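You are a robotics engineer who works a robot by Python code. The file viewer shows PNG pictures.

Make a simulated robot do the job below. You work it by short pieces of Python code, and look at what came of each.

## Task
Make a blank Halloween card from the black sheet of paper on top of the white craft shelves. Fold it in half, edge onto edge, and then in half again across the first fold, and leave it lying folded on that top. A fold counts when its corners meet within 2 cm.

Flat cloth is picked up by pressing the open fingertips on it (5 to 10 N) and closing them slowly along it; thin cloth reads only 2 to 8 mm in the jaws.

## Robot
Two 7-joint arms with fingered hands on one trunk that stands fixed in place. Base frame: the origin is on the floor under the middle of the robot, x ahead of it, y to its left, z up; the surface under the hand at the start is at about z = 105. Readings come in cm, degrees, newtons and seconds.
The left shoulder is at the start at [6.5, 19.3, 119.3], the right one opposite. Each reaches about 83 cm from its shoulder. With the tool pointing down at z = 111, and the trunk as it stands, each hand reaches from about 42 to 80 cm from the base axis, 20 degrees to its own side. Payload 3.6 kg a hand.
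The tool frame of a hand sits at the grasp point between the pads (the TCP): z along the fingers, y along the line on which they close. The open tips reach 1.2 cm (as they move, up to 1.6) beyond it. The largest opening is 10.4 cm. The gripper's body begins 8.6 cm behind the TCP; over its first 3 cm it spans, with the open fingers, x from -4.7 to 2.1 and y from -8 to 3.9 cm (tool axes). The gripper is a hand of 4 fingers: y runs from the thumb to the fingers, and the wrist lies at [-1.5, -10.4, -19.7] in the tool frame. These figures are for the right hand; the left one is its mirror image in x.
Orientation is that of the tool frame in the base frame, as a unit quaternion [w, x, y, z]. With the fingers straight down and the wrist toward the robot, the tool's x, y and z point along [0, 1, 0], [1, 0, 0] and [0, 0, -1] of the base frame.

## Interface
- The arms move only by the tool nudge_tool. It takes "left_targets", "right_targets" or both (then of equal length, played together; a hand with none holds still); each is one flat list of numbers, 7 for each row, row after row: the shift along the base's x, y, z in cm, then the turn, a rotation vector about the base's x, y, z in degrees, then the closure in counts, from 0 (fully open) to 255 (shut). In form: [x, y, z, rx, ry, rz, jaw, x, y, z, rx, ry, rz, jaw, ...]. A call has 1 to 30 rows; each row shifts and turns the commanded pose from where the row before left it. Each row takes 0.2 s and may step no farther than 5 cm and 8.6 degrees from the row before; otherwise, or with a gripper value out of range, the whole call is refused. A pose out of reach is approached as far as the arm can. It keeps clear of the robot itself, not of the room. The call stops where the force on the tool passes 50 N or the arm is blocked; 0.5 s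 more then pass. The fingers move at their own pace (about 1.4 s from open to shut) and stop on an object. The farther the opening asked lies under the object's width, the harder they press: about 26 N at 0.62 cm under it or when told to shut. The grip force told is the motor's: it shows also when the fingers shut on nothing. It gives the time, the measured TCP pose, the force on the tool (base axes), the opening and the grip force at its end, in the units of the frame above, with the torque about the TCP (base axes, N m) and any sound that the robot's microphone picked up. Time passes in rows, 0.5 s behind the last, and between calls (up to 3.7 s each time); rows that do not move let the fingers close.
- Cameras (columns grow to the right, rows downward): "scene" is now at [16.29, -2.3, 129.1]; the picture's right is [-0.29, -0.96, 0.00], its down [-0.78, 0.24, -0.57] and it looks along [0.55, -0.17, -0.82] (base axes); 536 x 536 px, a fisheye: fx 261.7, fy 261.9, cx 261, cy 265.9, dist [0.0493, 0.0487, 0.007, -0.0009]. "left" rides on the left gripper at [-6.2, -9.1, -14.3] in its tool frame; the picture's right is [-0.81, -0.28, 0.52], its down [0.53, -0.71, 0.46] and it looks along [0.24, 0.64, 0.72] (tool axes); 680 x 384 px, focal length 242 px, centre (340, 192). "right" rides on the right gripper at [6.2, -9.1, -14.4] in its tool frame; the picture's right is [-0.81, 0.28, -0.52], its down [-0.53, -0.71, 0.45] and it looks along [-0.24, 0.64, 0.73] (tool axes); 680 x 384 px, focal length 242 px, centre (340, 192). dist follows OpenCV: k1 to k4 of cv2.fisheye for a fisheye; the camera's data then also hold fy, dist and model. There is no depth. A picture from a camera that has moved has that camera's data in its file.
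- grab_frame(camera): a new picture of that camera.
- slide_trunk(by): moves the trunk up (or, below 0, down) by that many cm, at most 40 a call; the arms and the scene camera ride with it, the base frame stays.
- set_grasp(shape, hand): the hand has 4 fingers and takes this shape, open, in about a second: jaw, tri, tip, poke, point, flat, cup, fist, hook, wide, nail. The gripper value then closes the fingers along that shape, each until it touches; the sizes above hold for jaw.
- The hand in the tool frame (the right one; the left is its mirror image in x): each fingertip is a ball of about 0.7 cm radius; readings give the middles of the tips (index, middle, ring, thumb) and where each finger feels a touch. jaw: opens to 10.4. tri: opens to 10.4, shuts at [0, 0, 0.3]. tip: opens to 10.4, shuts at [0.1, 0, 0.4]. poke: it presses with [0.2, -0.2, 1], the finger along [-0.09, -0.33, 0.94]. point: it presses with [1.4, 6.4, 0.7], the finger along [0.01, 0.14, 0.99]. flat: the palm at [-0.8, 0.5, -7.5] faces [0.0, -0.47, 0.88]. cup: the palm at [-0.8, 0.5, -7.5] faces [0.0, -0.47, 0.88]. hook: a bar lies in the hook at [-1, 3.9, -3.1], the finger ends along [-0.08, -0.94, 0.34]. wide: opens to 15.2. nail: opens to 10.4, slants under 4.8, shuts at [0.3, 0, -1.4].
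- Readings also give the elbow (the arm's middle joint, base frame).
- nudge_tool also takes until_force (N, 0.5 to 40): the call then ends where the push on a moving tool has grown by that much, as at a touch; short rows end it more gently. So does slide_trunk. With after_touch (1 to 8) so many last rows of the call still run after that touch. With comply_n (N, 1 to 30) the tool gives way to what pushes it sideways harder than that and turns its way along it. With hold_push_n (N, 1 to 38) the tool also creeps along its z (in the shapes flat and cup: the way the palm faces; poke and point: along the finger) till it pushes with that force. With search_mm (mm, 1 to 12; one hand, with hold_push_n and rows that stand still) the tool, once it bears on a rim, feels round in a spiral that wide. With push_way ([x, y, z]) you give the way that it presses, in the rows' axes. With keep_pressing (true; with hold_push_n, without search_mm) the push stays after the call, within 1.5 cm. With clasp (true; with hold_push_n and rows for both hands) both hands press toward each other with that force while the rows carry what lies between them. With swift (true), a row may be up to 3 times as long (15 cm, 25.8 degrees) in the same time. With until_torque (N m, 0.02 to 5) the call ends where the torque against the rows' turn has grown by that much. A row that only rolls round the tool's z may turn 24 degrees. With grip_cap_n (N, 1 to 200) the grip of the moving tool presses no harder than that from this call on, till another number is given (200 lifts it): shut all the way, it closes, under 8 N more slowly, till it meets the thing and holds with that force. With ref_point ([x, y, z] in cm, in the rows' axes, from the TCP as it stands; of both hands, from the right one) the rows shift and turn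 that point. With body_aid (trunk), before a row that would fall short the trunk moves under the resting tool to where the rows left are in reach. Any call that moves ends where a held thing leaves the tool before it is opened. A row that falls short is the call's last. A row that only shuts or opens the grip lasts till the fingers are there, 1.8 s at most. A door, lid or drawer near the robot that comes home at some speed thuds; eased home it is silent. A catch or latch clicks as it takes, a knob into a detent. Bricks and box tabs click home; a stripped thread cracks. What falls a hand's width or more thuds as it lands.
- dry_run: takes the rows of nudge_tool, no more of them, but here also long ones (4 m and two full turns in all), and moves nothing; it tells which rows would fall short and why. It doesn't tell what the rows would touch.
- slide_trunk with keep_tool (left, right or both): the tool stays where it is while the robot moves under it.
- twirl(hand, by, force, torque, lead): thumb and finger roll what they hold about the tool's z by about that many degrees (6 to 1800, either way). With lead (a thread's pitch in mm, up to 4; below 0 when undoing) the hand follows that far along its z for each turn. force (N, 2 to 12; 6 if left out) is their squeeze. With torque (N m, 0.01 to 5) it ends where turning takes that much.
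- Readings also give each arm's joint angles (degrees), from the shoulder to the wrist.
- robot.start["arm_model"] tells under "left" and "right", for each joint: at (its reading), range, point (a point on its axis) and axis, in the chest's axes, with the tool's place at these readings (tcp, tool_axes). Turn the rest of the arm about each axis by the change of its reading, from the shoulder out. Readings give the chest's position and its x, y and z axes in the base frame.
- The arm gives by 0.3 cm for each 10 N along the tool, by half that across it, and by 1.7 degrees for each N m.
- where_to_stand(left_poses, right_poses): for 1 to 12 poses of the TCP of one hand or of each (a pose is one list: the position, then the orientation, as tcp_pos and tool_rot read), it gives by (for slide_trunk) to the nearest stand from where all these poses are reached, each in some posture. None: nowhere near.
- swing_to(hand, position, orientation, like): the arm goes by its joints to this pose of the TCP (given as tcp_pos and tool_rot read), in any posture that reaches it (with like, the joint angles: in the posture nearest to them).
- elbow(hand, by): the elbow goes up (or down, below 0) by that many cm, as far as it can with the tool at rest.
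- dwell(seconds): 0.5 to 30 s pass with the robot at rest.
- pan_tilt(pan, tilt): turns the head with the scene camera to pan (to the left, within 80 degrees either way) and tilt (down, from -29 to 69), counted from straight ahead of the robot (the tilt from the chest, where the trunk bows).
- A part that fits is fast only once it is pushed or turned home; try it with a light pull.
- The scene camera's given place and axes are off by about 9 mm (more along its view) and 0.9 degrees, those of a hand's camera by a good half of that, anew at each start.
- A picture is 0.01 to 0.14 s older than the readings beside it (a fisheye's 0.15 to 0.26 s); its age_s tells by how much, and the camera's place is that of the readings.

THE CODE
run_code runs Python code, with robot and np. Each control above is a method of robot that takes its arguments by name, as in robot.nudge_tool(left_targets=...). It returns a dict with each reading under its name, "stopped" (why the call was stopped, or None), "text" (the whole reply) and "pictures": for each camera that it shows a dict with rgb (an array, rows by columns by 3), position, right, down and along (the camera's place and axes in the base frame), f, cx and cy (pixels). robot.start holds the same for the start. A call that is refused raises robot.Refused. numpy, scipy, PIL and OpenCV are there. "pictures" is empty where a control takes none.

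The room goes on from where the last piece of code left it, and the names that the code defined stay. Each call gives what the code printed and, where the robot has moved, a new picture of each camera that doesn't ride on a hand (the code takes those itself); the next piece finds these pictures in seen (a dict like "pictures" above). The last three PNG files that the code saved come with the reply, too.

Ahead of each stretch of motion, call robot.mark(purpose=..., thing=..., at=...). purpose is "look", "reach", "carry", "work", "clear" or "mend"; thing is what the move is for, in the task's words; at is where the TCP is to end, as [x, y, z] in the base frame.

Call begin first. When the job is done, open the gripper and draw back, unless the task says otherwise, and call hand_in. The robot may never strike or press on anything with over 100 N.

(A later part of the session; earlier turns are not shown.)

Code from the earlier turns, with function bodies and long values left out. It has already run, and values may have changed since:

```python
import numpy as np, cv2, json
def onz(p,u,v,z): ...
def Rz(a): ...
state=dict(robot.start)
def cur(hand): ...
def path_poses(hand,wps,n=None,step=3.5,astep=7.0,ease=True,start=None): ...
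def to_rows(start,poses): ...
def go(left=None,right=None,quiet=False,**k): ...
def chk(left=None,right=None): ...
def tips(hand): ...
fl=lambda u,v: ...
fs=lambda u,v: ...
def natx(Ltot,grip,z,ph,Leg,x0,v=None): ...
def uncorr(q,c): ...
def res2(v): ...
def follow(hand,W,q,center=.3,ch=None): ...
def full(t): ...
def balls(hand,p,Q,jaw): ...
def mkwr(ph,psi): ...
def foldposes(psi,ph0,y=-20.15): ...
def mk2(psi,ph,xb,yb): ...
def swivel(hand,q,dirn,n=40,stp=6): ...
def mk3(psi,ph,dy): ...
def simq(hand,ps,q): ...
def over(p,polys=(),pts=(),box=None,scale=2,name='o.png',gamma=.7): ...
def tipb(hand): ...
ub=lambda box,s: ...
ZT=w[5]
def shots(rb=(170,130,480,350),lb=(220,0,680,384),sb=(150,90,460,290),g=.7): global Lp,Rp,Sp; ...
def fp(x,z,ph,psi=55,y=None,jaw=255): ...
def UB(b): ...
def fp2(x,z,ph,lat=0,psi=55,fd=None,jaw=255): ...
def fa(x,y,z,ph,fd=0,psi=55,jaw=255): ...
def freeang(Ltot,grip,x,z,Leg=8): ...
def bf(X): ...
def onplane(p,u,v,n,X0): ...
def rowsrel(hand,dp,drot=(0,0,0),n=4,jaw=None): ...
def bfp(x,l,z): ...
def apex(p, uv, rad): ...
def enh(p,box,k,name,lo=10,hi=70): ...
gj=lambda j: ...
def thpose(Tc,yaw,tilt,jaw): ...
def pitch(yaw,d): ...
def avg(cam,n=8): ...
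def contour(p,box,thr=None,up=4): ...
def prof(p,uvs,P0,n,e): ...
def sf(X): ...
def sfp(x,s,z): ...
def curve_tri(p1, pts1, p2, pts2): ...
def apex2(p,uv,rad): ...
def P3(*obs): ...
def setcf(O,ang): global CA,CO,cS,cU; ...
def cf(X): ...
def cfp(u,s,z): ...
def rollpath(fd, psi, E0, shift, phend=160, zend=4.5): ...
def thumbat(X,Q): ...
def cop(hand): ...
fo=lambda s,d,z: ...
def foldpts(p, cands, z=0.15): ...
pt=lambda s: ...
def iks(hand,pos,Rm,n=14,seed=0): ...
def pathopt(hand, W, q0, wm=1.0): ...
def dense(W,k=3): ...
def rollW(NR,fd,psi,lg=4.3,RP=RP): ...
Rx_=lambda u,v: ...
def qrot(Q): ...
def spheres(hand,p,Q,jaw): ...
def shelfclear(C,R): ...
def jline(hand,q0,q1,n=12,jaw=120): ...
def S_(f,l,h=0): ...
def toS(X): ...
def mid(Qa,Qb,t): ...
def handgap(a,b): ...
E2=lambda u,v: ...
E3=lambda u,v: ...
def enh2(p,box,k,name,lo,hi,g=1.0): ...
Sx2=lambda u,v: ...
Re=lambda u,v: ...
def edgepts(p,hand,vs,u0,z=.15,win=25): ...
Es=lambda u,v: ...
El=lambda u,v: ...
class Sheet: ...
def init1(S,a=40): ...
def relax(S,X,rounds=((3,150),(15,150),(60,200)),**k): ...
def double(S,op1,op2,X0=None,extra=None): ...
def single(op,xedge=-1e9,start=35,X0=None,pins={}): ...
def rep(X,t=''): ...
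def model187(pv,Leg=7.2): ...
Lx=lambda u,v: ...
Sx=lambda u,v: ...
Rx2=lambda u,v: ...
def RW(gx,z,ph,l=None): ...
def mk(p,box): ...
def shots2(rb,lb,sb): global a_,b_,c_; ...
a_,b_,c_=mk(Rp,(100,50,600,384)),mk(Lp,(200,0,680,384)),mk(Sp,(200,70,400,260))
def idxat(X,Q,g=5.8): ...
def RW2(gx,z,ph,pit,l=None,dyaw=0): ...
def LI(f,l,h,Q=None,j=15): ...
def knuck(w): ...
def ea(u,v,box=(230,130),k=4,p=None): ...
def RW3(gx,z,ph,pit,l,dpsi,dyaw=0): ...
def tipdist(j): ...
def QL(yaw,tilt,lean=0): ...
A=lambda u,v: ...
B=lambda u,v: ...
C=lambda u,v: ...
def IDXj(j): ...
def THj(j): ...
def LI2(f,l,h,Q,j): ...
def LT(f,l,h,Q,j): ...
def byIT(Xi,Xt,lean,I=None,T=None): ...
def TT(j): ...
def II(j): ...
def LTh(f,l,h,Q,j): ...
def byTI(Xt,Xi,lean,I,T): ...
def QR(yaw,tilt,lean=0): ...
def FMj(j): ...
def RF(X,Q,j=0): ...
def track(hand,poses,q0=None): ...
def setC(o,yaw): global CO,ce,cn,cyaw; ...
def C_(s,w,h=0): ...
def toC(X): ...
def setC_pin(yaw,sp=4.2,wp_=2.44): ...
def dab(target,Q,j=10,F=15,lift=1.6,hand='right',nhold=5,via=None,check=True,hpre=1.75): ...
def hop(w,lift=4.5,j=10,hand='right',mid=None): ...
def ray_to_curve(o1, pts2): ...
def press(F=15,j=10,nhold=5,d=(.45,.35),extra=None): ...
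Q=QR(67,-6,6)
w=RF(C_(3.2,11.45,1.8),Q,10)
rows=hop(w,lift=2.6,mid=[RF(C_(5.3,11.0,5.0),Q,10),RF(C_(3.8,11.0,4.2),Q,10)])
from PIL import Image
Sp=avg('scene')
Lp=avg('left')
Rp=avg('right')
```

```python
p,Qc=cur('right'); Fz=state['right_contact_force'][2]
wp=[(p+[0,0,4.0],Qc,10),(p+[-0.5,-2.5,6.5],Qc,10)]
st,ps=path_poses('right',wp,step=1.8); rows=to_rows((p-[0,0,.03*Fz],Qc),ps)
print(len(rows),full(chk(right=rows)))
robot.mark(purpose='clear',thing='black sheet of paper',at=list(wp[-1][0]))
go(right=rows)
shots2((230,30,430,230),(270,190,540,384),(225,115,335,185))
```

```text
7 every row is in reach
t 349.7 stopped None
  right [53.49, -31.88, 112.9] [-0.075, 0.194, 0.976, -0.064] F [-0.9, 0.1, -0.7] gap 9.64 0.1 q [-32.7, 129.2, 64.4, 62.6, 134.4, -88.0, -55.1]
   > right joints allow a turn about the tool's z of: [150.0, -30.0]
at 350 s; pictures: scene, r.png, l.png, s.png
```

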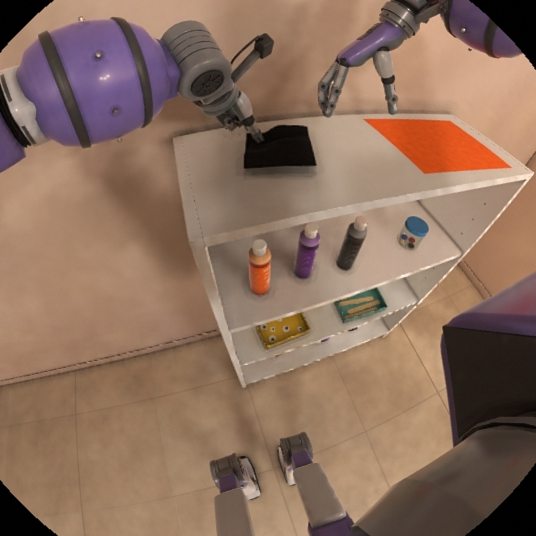

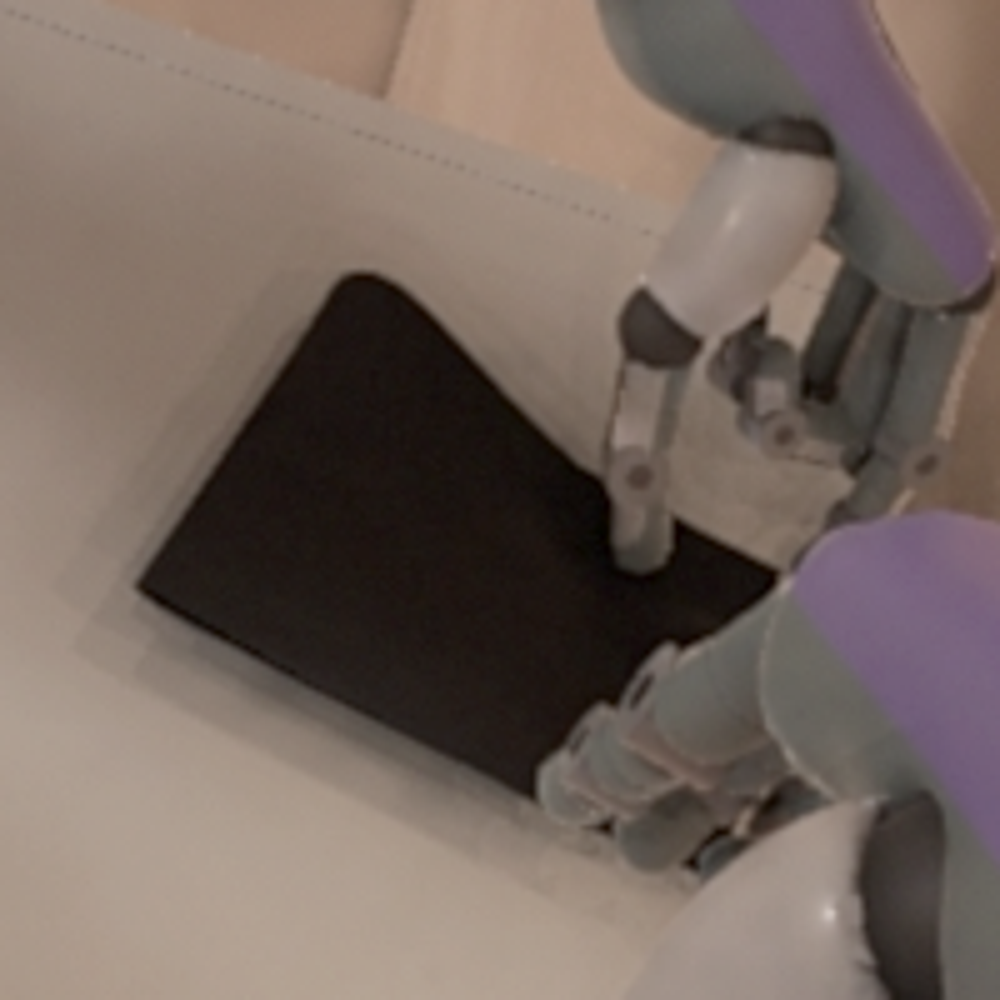

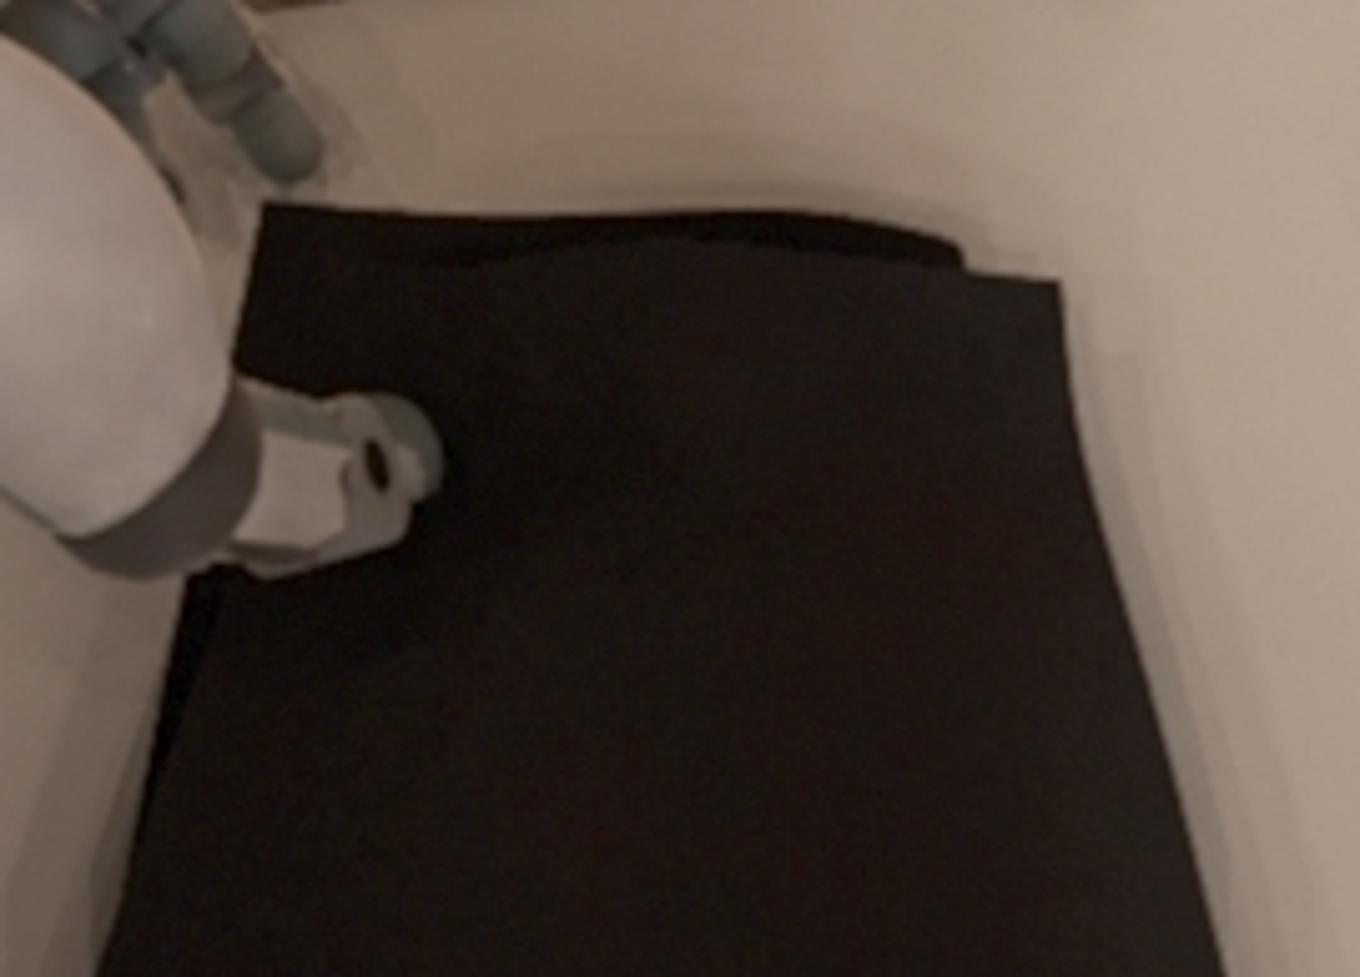

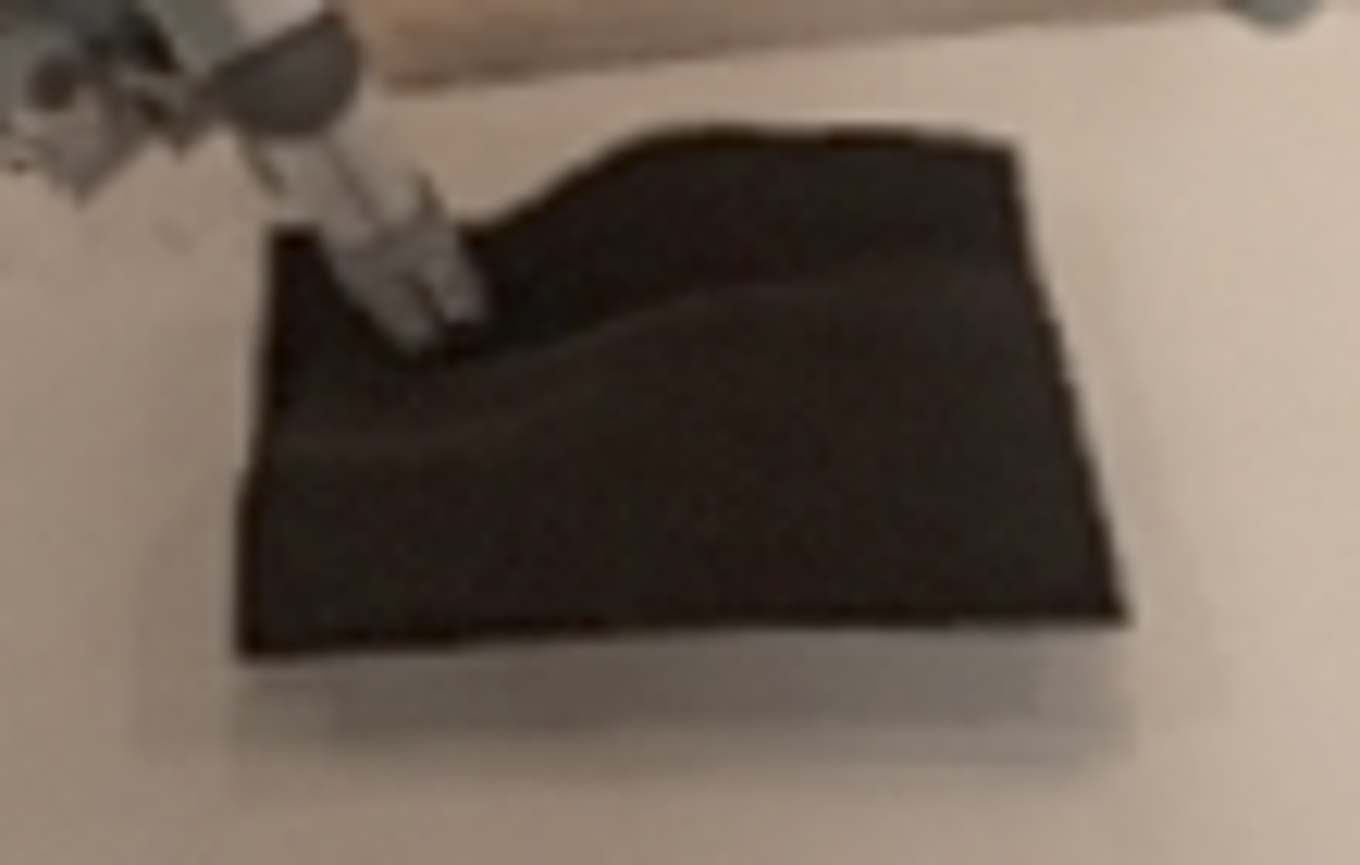

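```python
p,Qc=cur('left'); Fz=state['left_contact_force'][2]
wp=[(p+[0,0,3.5],Qc,158)]
st,ps=path_poses('left',wp,step=0.9); rows=to_rows((p-[0,0,.03*Fz],Qc),ps)
print(len(rows),full(chk(left=rows)))
robot.mark(purpose='clear',thing='black sheet of paper',at=list(wp[-1][0]))
go(left=rows)
print([toC(x) for x in tips('left')])
shots2((230,30,430,230),(270,190,540,384),(225,105,335,185))
```

```text
6 every row is in reach
t 351.3 stopped None
  left [62.16, -15.22, 109.6] [0.196, 0.65, 0.715, -0.167] F [-0.8, -0.6, 0.6] gap 4.08 0.2 q [128.5, 7.6, -94.2, 76.6, -113.0, 56.9, -85.2]
   > left joints allow a turn about the tool's z of: [40.0, -60.0]
[array([-0.65, -0.01,  4.55]), array([ 3.52, -1.57,  8.47]), array([ 4.73, -3.  ,  8.42]), array([4.29, 2.37, 4.49])]
at 351 s; pictures: scene, r.png, l.png, s.png
```

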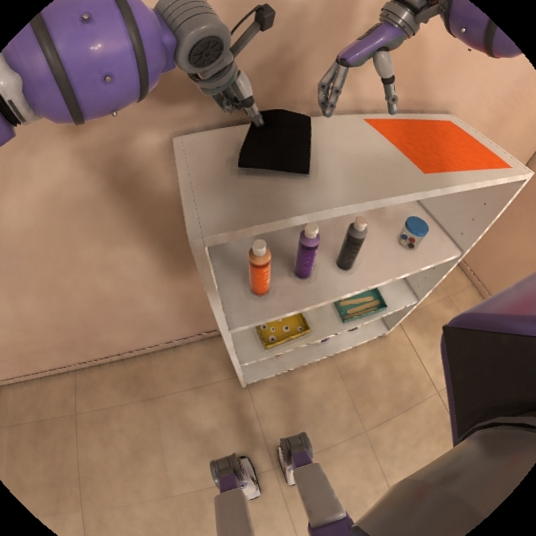

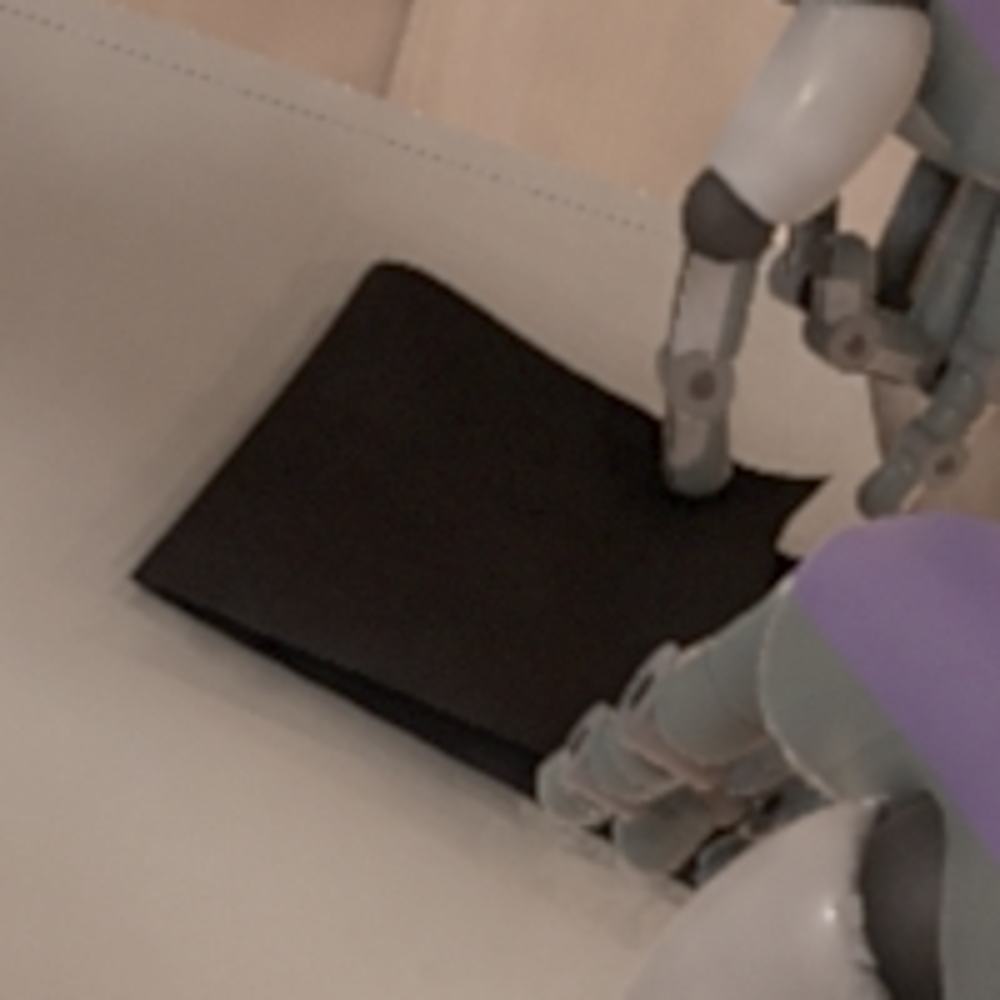

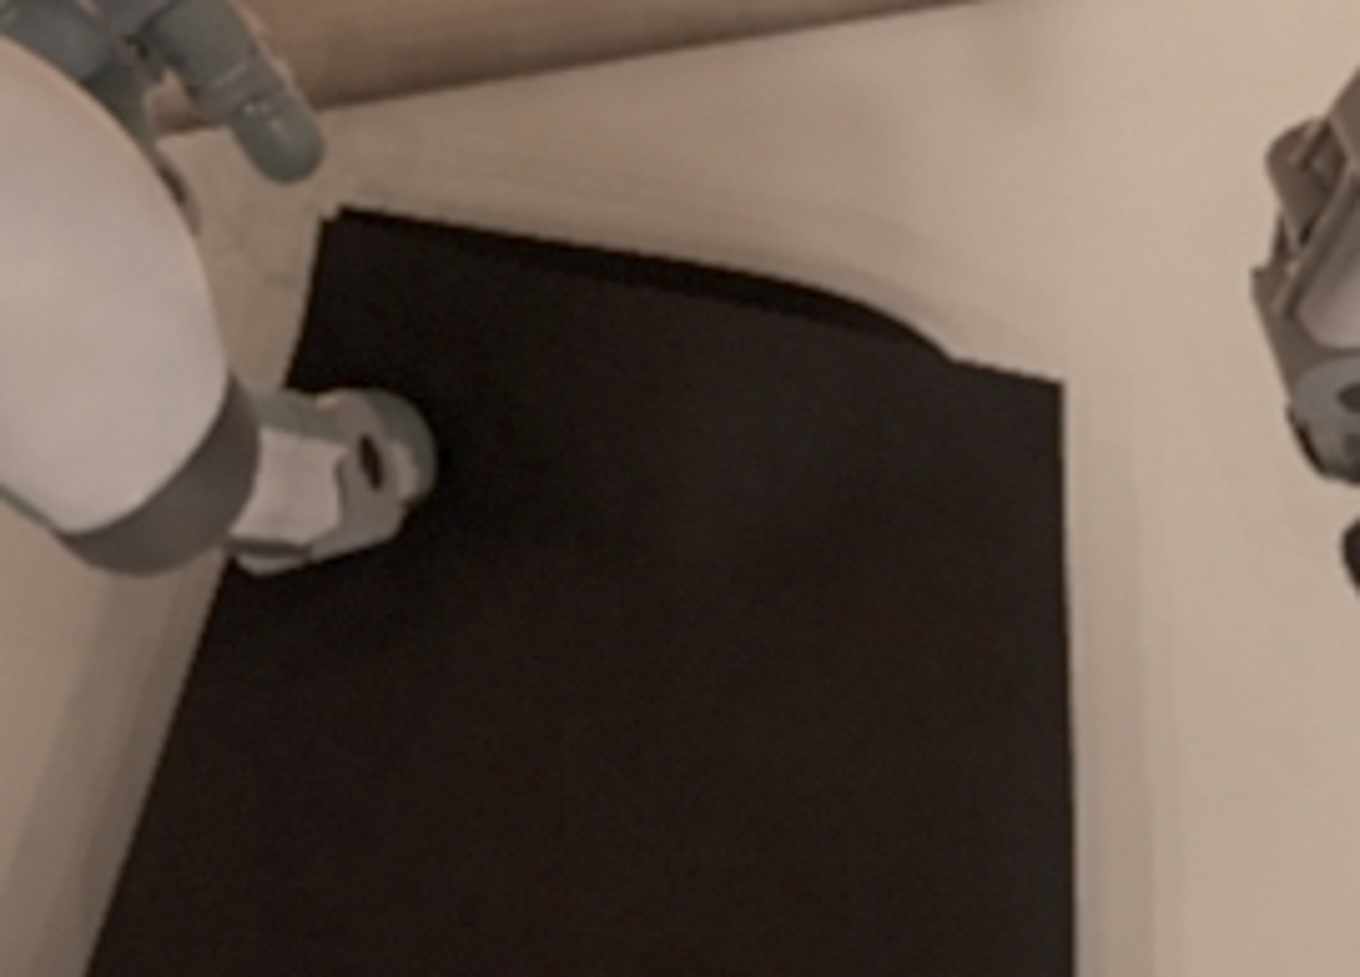

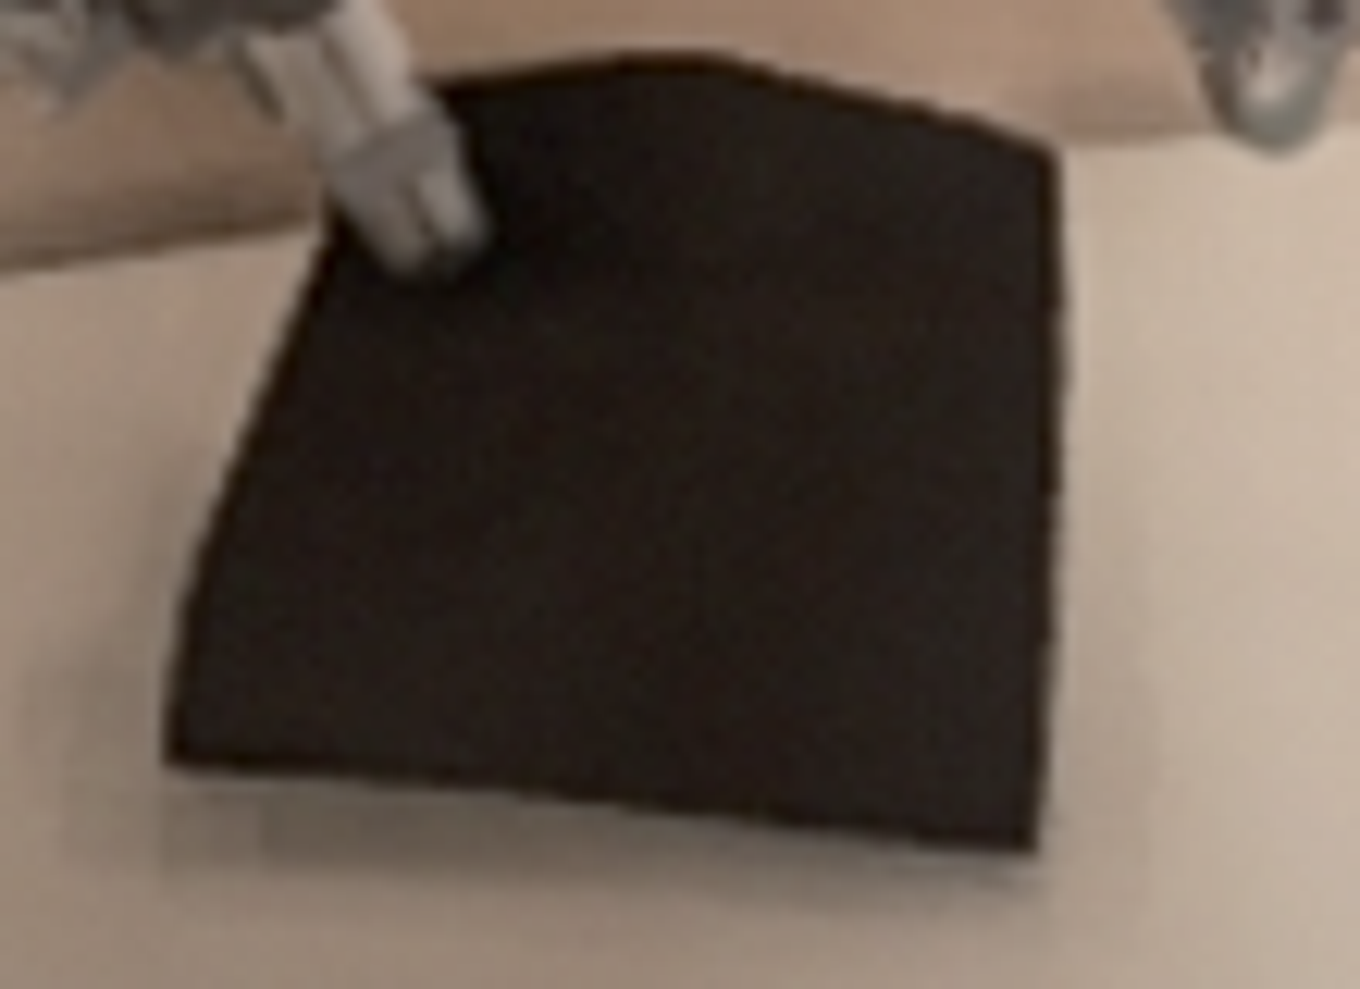

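```python
Sp=avg('scene',16);Lp=avg('left',16);Rp=avg('right',16)
enh2(Rp,(240,60,420,220),7,'r.png',8,50)
enh2(Lp,(290,210,520,384),6,'l.png',2,35)
enh2(Sp,(230,100,325,185),12,'s.png',5,50)
print(state['left_contact_force'],state.get('left_touch'))
for p in (Sp,Lp,Rp): print(toC(np.array(p['position'])))
```

```text
[-0.8, -0.6, 0.6] [None, None, None, [0.55, -3.07, 1.05]]
[49.29  5.43 24.08]
[10.91  4.19 20.84]
[ 8.12 26.21 24.7 ]
at 351 s; pictures: r.png, l.png, s.png
```

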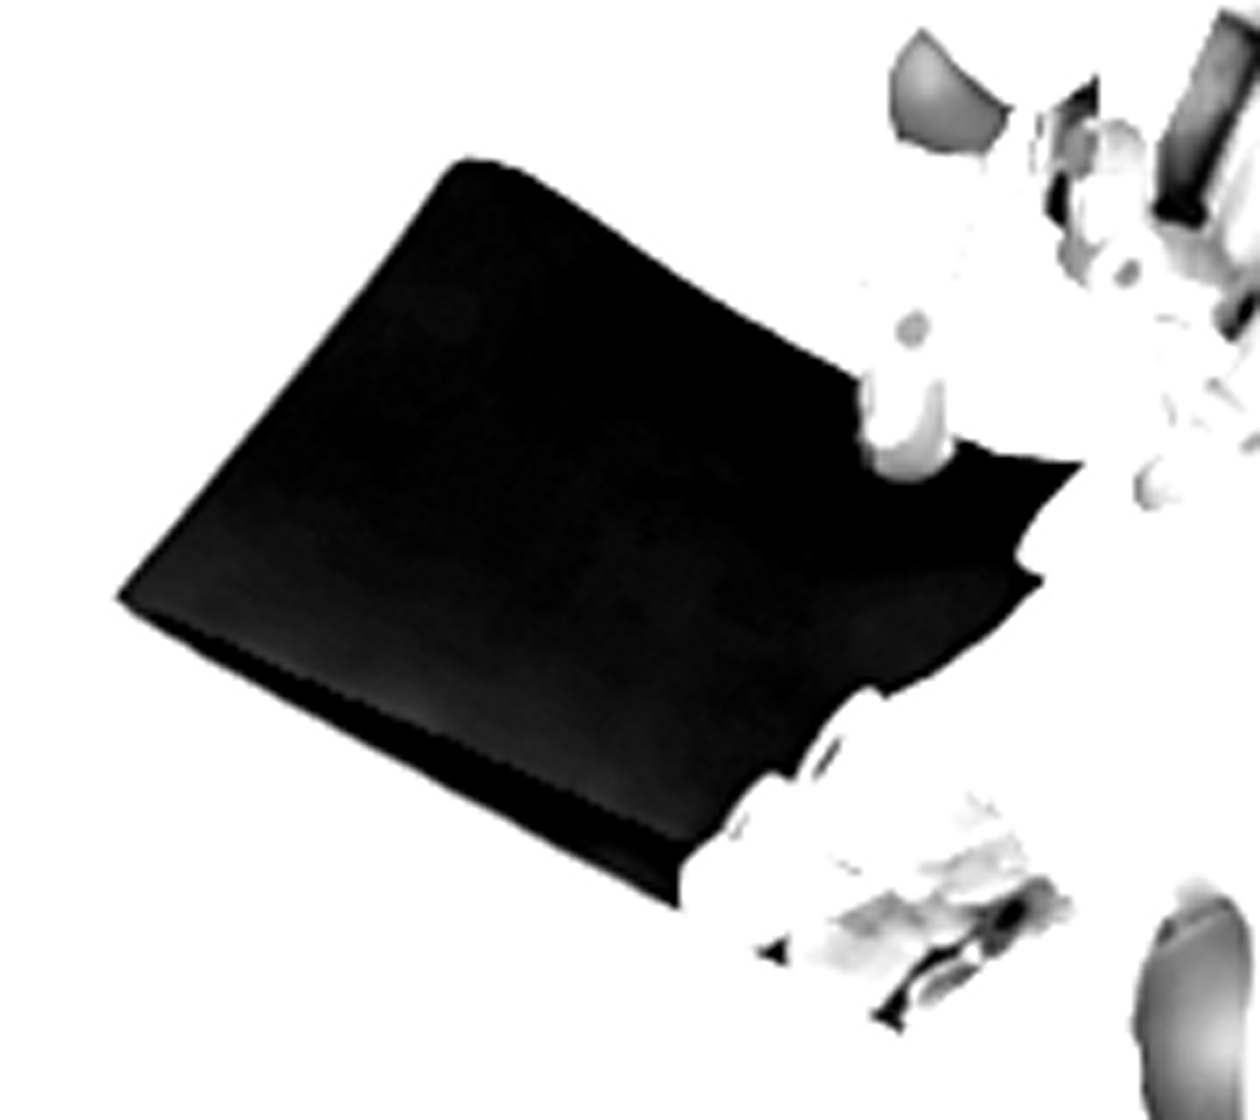

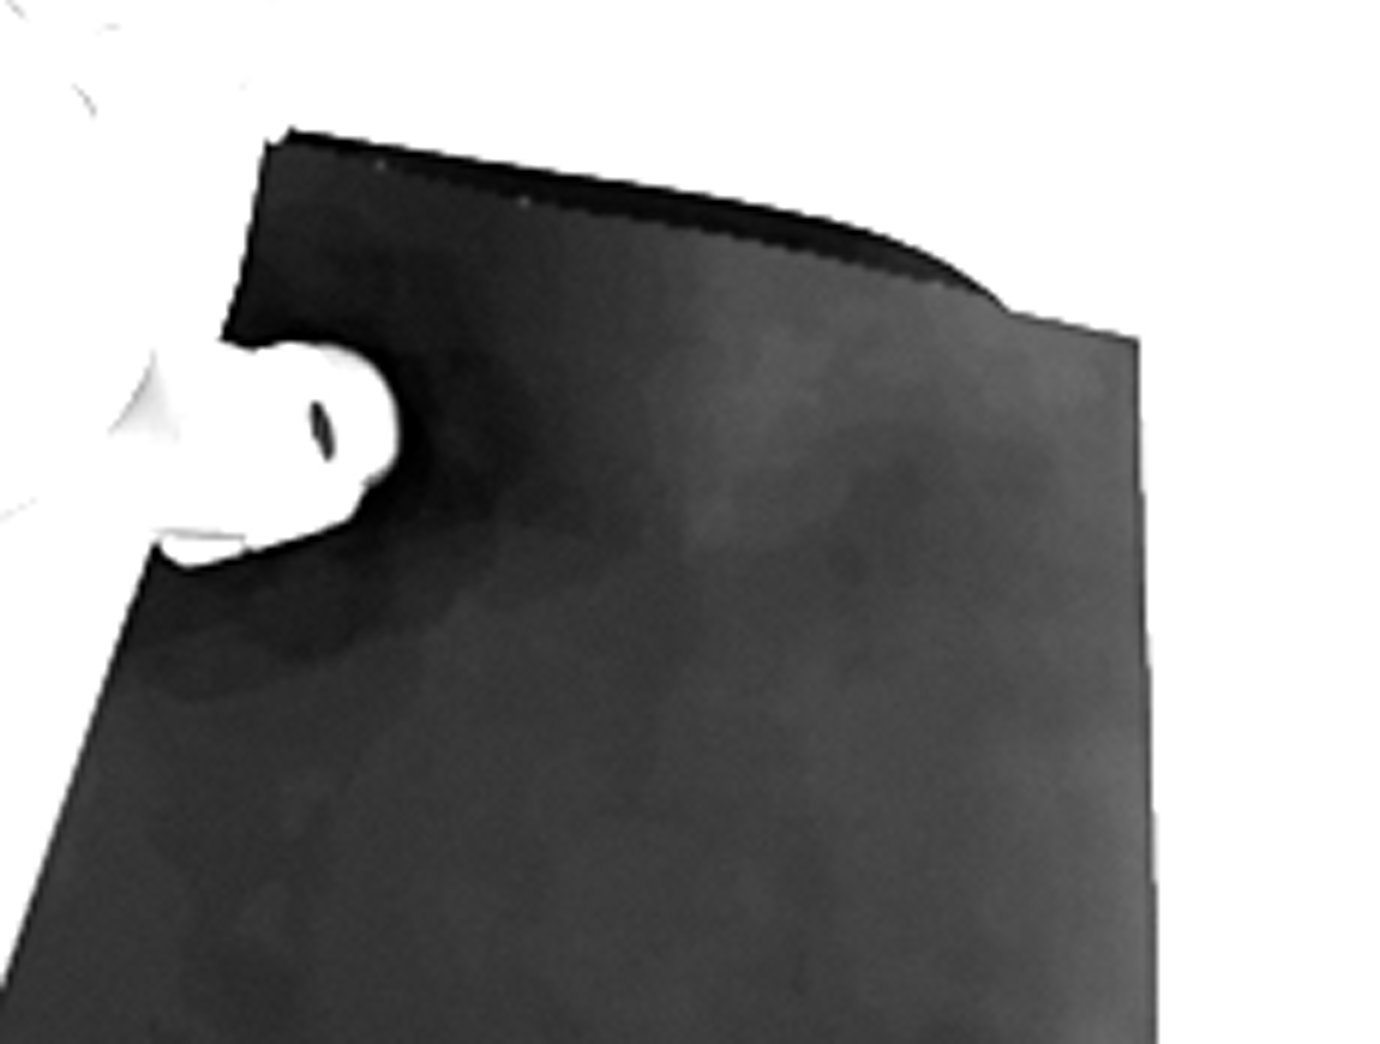

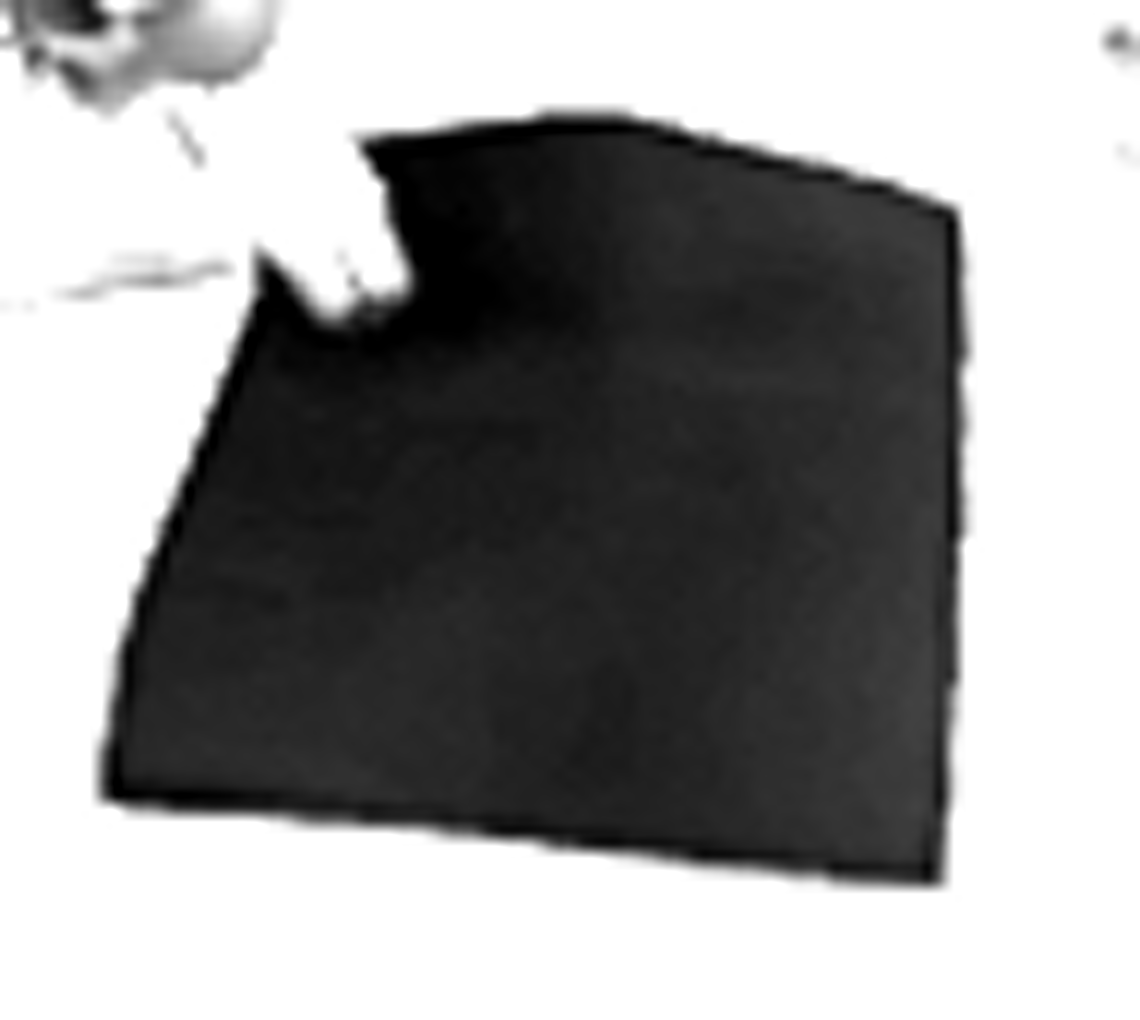

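```python
R_=lambda u,v:(Rp,240+u/7-.5+.5/7,60+v/7-.5+.5/7)
L_=lambda u,v:(Lp,290+u/6-.5+.5/6,210+v/6-.5+.5/6)
Sx=lambda u,v:(Sp,230+u/12-.5+.5/12,100+v/12-.5+.5/12)
for nm,o in dict(topFL=(R_(1083,464),L_(266,143)),lowFL=(R_(1043,580),L_(290,128)),topFR=(L_(1138,340),Sx(958,210)),nearR=(R_(117,597),Sx(941,884)),nearL=(R_(455,162),Sx(101,799))).items():
    r=P3(*o); print(nm,r, toC(r[0]) if isinstance(r,tuple) else toC(r))
```

```text
topFL (array([ 63.05, -15.56, 109.46]), [0.04, 0.04]) [0.9  1.06 4.69]
lowFL (array([ 64.28, -16.03, 106.96]), [0.53, 0.53]) [-0.42  1.05  2.19]
topFR (array([ 58.4 , -24.94, 109.5 ]), [0.0, 0.0]) [ 1.88 11.48  4.73]
nearR (array([ 47.01, -19.81, 105.28]), [0.05, 0.05]) [14.35 10.77  0.51]
nearL (array([ 51.5 ,  -9.44, 106.19]), [0.36, 0.36]) [13.87 -0.52  1.42]
at 351 s; pictures: none, as the robot has not moved
```

```python
import types,os
fs=[k for k,v in globals().items() if isinstance(v,types.FunctionType)]
print(fs)
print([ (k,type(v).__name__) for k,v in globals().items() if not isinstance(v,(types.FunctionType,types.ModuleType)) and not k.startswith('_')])
print(sorted(os.listdir('.'),key=lambda f:os.path.getmtime(f)))
```

```text
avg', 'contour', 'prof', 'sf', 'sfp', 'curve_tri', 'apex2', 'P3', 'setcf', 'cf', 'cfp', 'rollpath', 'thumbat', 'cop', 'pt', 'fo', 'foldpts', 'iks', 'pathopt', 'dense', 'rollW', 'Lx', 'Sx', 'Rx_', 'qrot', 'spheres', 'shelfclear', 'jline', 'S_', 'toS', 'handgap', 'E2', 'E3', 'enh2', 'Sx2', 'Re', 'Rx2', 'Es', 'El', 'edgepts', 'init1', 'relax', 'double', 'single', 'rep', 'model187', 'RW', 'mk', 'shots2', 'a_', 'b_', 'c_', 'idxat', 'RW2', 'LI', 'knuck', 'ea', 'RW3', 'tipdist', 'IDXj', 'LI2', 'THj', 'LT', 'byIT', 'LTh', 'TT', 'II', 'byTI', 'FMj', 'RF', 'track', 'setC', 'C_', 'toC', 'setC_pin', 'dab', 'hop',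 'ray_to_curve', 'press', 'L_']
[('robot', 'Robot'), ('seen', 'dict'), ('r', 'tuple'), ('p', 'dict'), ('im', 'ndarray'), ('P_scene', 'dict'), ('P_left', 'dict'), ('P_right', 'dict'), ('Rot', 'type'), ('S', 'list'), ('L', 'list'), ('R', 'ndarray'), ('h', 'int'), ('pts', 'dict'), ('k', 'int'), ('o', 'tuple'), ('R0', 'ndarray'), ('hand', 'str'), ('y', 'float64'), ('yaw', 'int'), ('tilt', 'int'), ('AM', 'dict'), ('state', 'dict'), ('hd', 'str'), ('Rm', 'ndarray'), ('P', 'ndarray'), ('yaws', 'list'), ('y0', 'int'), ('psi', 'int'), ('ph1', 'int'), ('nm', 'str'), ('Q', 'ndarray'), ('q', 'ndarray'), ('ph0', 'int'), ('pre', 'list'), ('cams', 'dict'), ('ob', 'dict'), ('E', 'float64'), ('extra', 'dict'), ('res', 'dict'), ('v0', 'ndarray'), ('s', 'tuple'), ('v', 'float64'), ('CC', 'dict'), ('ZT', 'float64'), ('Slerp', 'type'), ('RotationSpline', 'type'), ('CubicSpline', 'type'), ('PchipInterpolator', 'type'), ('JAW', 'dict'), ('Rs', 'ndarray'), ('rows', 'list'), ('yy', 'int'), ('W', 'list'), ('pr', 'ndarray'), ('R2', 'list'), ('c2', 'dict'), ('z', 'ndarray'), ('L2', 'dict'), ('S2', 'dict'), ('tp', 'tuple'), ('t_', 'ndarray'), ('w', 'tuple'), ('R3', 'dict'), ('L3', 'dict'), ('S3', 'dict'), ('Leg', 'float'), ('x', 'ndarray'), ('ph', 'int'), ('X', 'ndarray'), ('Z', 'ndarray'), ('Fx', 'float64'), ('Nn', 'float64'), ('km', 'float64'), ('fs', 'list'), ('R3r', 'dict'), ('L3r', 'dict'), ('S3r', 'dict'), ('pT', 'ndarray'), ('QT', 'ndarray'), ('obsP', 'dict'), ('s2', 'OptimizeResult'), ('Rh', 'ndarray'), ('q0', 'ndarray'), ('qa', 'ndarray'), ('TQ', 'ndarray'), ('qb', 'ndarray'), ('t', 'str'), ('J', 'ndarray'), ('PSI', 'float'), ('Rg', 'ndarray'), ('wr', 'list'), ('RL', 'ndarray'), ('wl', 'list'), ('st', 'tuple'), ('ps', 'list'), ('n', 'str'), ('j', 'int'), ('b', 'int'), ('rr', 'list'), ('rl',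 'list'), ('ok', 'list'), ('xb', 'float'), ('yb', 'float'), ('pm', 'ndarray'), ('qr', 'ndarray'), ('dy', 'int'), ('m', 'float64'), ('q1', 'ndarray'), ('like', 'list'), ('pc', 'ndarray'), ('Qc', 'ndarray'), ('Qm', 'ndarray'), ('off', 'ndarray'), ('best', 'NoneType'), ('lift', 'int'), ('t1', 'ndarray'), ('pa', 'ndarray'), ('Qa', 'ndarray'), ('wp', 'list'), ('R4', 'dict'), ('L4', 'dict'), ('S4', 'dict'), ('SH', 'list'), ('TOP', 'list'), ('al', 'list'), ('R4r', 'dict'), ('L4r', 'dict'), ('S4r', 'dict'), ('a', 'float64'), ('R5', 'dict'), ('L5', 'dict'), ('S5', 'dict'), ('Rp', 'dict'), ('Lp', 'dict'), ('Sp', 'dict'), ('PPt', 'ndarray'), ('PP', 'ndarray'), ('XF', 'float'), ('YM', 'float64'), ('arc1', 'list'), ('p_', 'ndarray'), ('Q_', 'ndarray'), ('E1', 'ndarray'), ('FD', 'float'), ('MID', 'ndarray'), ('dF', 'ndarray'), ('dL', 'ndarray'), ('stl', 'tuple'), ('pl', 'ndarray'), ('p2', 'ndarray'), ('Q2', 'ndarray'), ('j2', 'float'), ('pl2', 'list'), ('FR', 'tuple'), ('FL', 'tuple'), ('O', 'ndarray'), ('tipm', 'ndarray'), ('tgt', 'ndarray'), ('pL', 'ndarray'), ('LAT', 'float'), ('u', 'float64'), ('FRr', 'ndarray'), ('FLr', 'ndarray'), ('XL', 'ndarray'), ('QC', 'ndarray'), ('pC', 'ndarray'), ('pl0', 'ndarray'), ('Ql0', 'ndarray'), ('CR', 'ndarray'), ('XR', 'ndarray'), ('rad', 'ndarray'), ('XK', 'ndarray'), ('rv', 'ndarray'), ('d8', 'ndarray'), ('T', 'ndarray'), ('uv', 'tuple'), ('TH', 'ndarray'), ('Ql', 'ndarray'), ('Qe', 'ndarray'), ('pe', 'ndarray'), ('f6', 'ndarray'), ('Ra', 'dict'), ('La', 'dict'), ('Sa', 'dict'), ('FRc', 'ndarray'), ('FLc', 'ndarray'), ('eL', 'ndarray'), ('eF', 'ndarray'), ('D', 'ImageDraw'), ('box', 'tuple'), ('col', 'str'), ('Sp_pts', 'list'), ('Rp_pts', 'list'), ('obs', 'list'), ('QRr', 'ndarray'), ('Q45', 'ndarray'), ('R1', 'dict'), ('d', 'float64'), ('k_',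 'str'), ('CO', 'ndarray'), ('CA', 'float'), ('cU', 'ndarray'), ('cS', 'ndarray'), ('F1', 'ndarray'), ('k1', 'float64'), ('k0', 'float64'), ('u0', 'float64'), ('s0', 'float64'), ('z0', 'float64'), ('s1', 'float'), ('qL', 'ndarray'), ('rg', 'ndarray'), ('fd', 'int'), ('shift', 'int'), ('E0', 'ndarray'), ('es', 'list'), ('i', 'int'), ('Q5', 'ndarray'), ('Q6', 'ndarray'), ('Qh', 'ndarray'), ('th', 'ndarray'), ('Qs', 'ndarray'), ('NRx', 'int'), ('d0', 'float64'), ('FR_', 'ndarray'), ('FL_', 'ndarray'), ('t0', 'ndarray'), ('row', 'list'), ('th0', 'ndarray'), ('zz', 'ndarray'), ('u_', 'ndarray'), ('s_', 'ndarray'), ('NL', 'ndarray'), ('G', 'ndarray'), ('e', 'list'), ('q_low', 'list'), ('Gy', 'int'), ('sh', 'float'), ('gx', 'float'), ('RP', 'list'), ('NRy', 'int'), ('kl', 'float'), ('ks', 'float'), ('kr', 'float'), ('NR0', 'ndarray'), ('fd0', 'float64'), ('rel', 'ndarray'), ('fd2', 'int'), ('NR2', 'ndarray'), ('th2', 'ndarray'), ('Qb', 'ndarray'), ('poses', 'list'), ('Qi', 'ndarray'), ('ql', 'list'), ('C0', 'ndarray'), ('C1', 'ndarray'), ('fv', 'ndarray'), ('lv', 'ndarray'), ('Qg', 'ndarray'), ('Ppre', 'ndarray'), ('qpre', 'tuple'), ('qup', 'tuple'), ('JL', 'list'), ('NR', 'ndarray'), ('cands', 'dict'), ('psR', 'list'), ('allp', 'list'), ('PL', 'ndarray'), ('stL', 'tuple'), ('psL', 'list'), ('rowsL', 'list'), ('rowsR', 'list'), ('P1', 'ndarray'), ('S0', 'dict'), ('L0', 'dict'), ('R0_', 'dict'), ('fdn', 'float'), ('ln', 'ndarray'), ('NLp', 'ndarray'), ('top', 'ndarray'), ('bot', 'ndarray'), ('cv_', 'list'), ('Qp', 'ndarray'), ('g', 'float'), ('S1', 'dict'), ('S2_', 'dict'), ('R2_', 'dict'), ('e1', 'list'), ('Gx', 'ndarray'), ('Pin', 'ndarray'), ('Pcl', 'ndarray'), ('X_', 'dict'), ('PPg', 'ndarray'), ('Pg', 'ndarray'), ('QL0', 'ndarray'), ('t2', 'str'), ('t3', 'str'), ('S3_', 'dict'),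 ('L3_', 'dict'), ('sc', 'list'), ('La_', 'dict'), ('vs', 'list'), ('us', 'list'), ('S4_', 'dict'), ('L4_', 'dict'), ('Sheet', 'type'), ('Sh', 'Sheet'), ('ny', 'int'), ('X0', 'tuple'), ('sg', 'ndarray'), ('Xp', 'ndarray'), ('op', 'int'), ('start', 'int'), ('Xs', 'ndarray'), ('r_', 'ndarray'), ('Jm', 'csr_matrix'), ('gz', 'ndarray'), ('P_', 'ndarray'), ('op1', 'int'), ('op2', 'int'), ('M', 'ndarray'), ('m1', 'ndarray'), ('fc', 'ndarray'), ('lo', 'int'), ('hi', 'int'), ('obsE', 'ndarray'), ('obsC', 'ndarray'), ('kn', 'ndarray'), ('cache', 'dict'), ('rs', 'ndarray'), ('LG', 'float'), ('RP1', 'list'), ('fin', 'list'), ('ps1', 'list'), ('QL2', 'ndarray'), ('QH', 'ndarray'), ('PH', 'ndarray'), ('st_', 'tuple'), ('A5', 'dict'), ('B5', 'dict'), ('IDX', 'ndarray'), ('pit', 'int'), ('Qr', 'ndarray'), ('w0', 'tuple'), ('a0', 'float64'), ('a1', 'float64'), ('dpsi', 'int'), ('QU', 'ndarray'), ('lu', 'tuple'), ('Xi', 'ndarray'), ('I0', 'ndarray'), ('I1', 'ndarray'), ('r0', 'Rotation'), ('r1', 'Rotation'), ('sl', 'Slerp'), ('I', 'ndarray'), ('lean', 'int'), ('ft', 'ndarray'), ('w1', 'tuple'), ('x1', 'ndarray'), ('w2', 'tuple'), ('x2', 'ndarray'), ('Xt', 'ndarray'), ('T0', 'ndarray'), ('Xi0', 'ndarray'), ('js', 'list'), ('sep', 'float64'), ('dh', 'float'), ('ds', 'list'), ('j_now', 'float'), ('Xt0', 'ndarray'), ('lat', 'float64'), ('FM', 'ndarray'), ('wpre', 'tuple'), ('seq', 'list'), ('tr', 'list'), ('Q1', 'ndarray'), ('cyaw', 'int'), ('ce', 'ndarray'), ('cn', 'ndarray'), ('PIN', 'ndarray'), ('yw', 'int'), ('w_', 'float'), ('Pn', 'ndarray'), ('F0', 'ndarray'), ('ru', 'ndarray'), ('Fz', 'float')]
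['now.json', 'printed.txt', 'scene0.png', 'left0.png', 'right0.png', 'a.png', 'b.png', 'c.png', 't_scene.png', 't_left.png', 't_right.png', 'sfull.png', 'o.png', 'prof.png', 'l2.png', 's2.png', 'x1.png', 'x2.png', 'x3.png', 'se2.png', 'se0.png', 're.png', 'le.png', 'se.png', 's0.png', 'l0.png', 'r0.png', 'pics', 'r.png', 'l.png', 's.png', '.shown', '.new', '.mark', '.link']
at 351 s; pictures: none, as the robot has not moved
```

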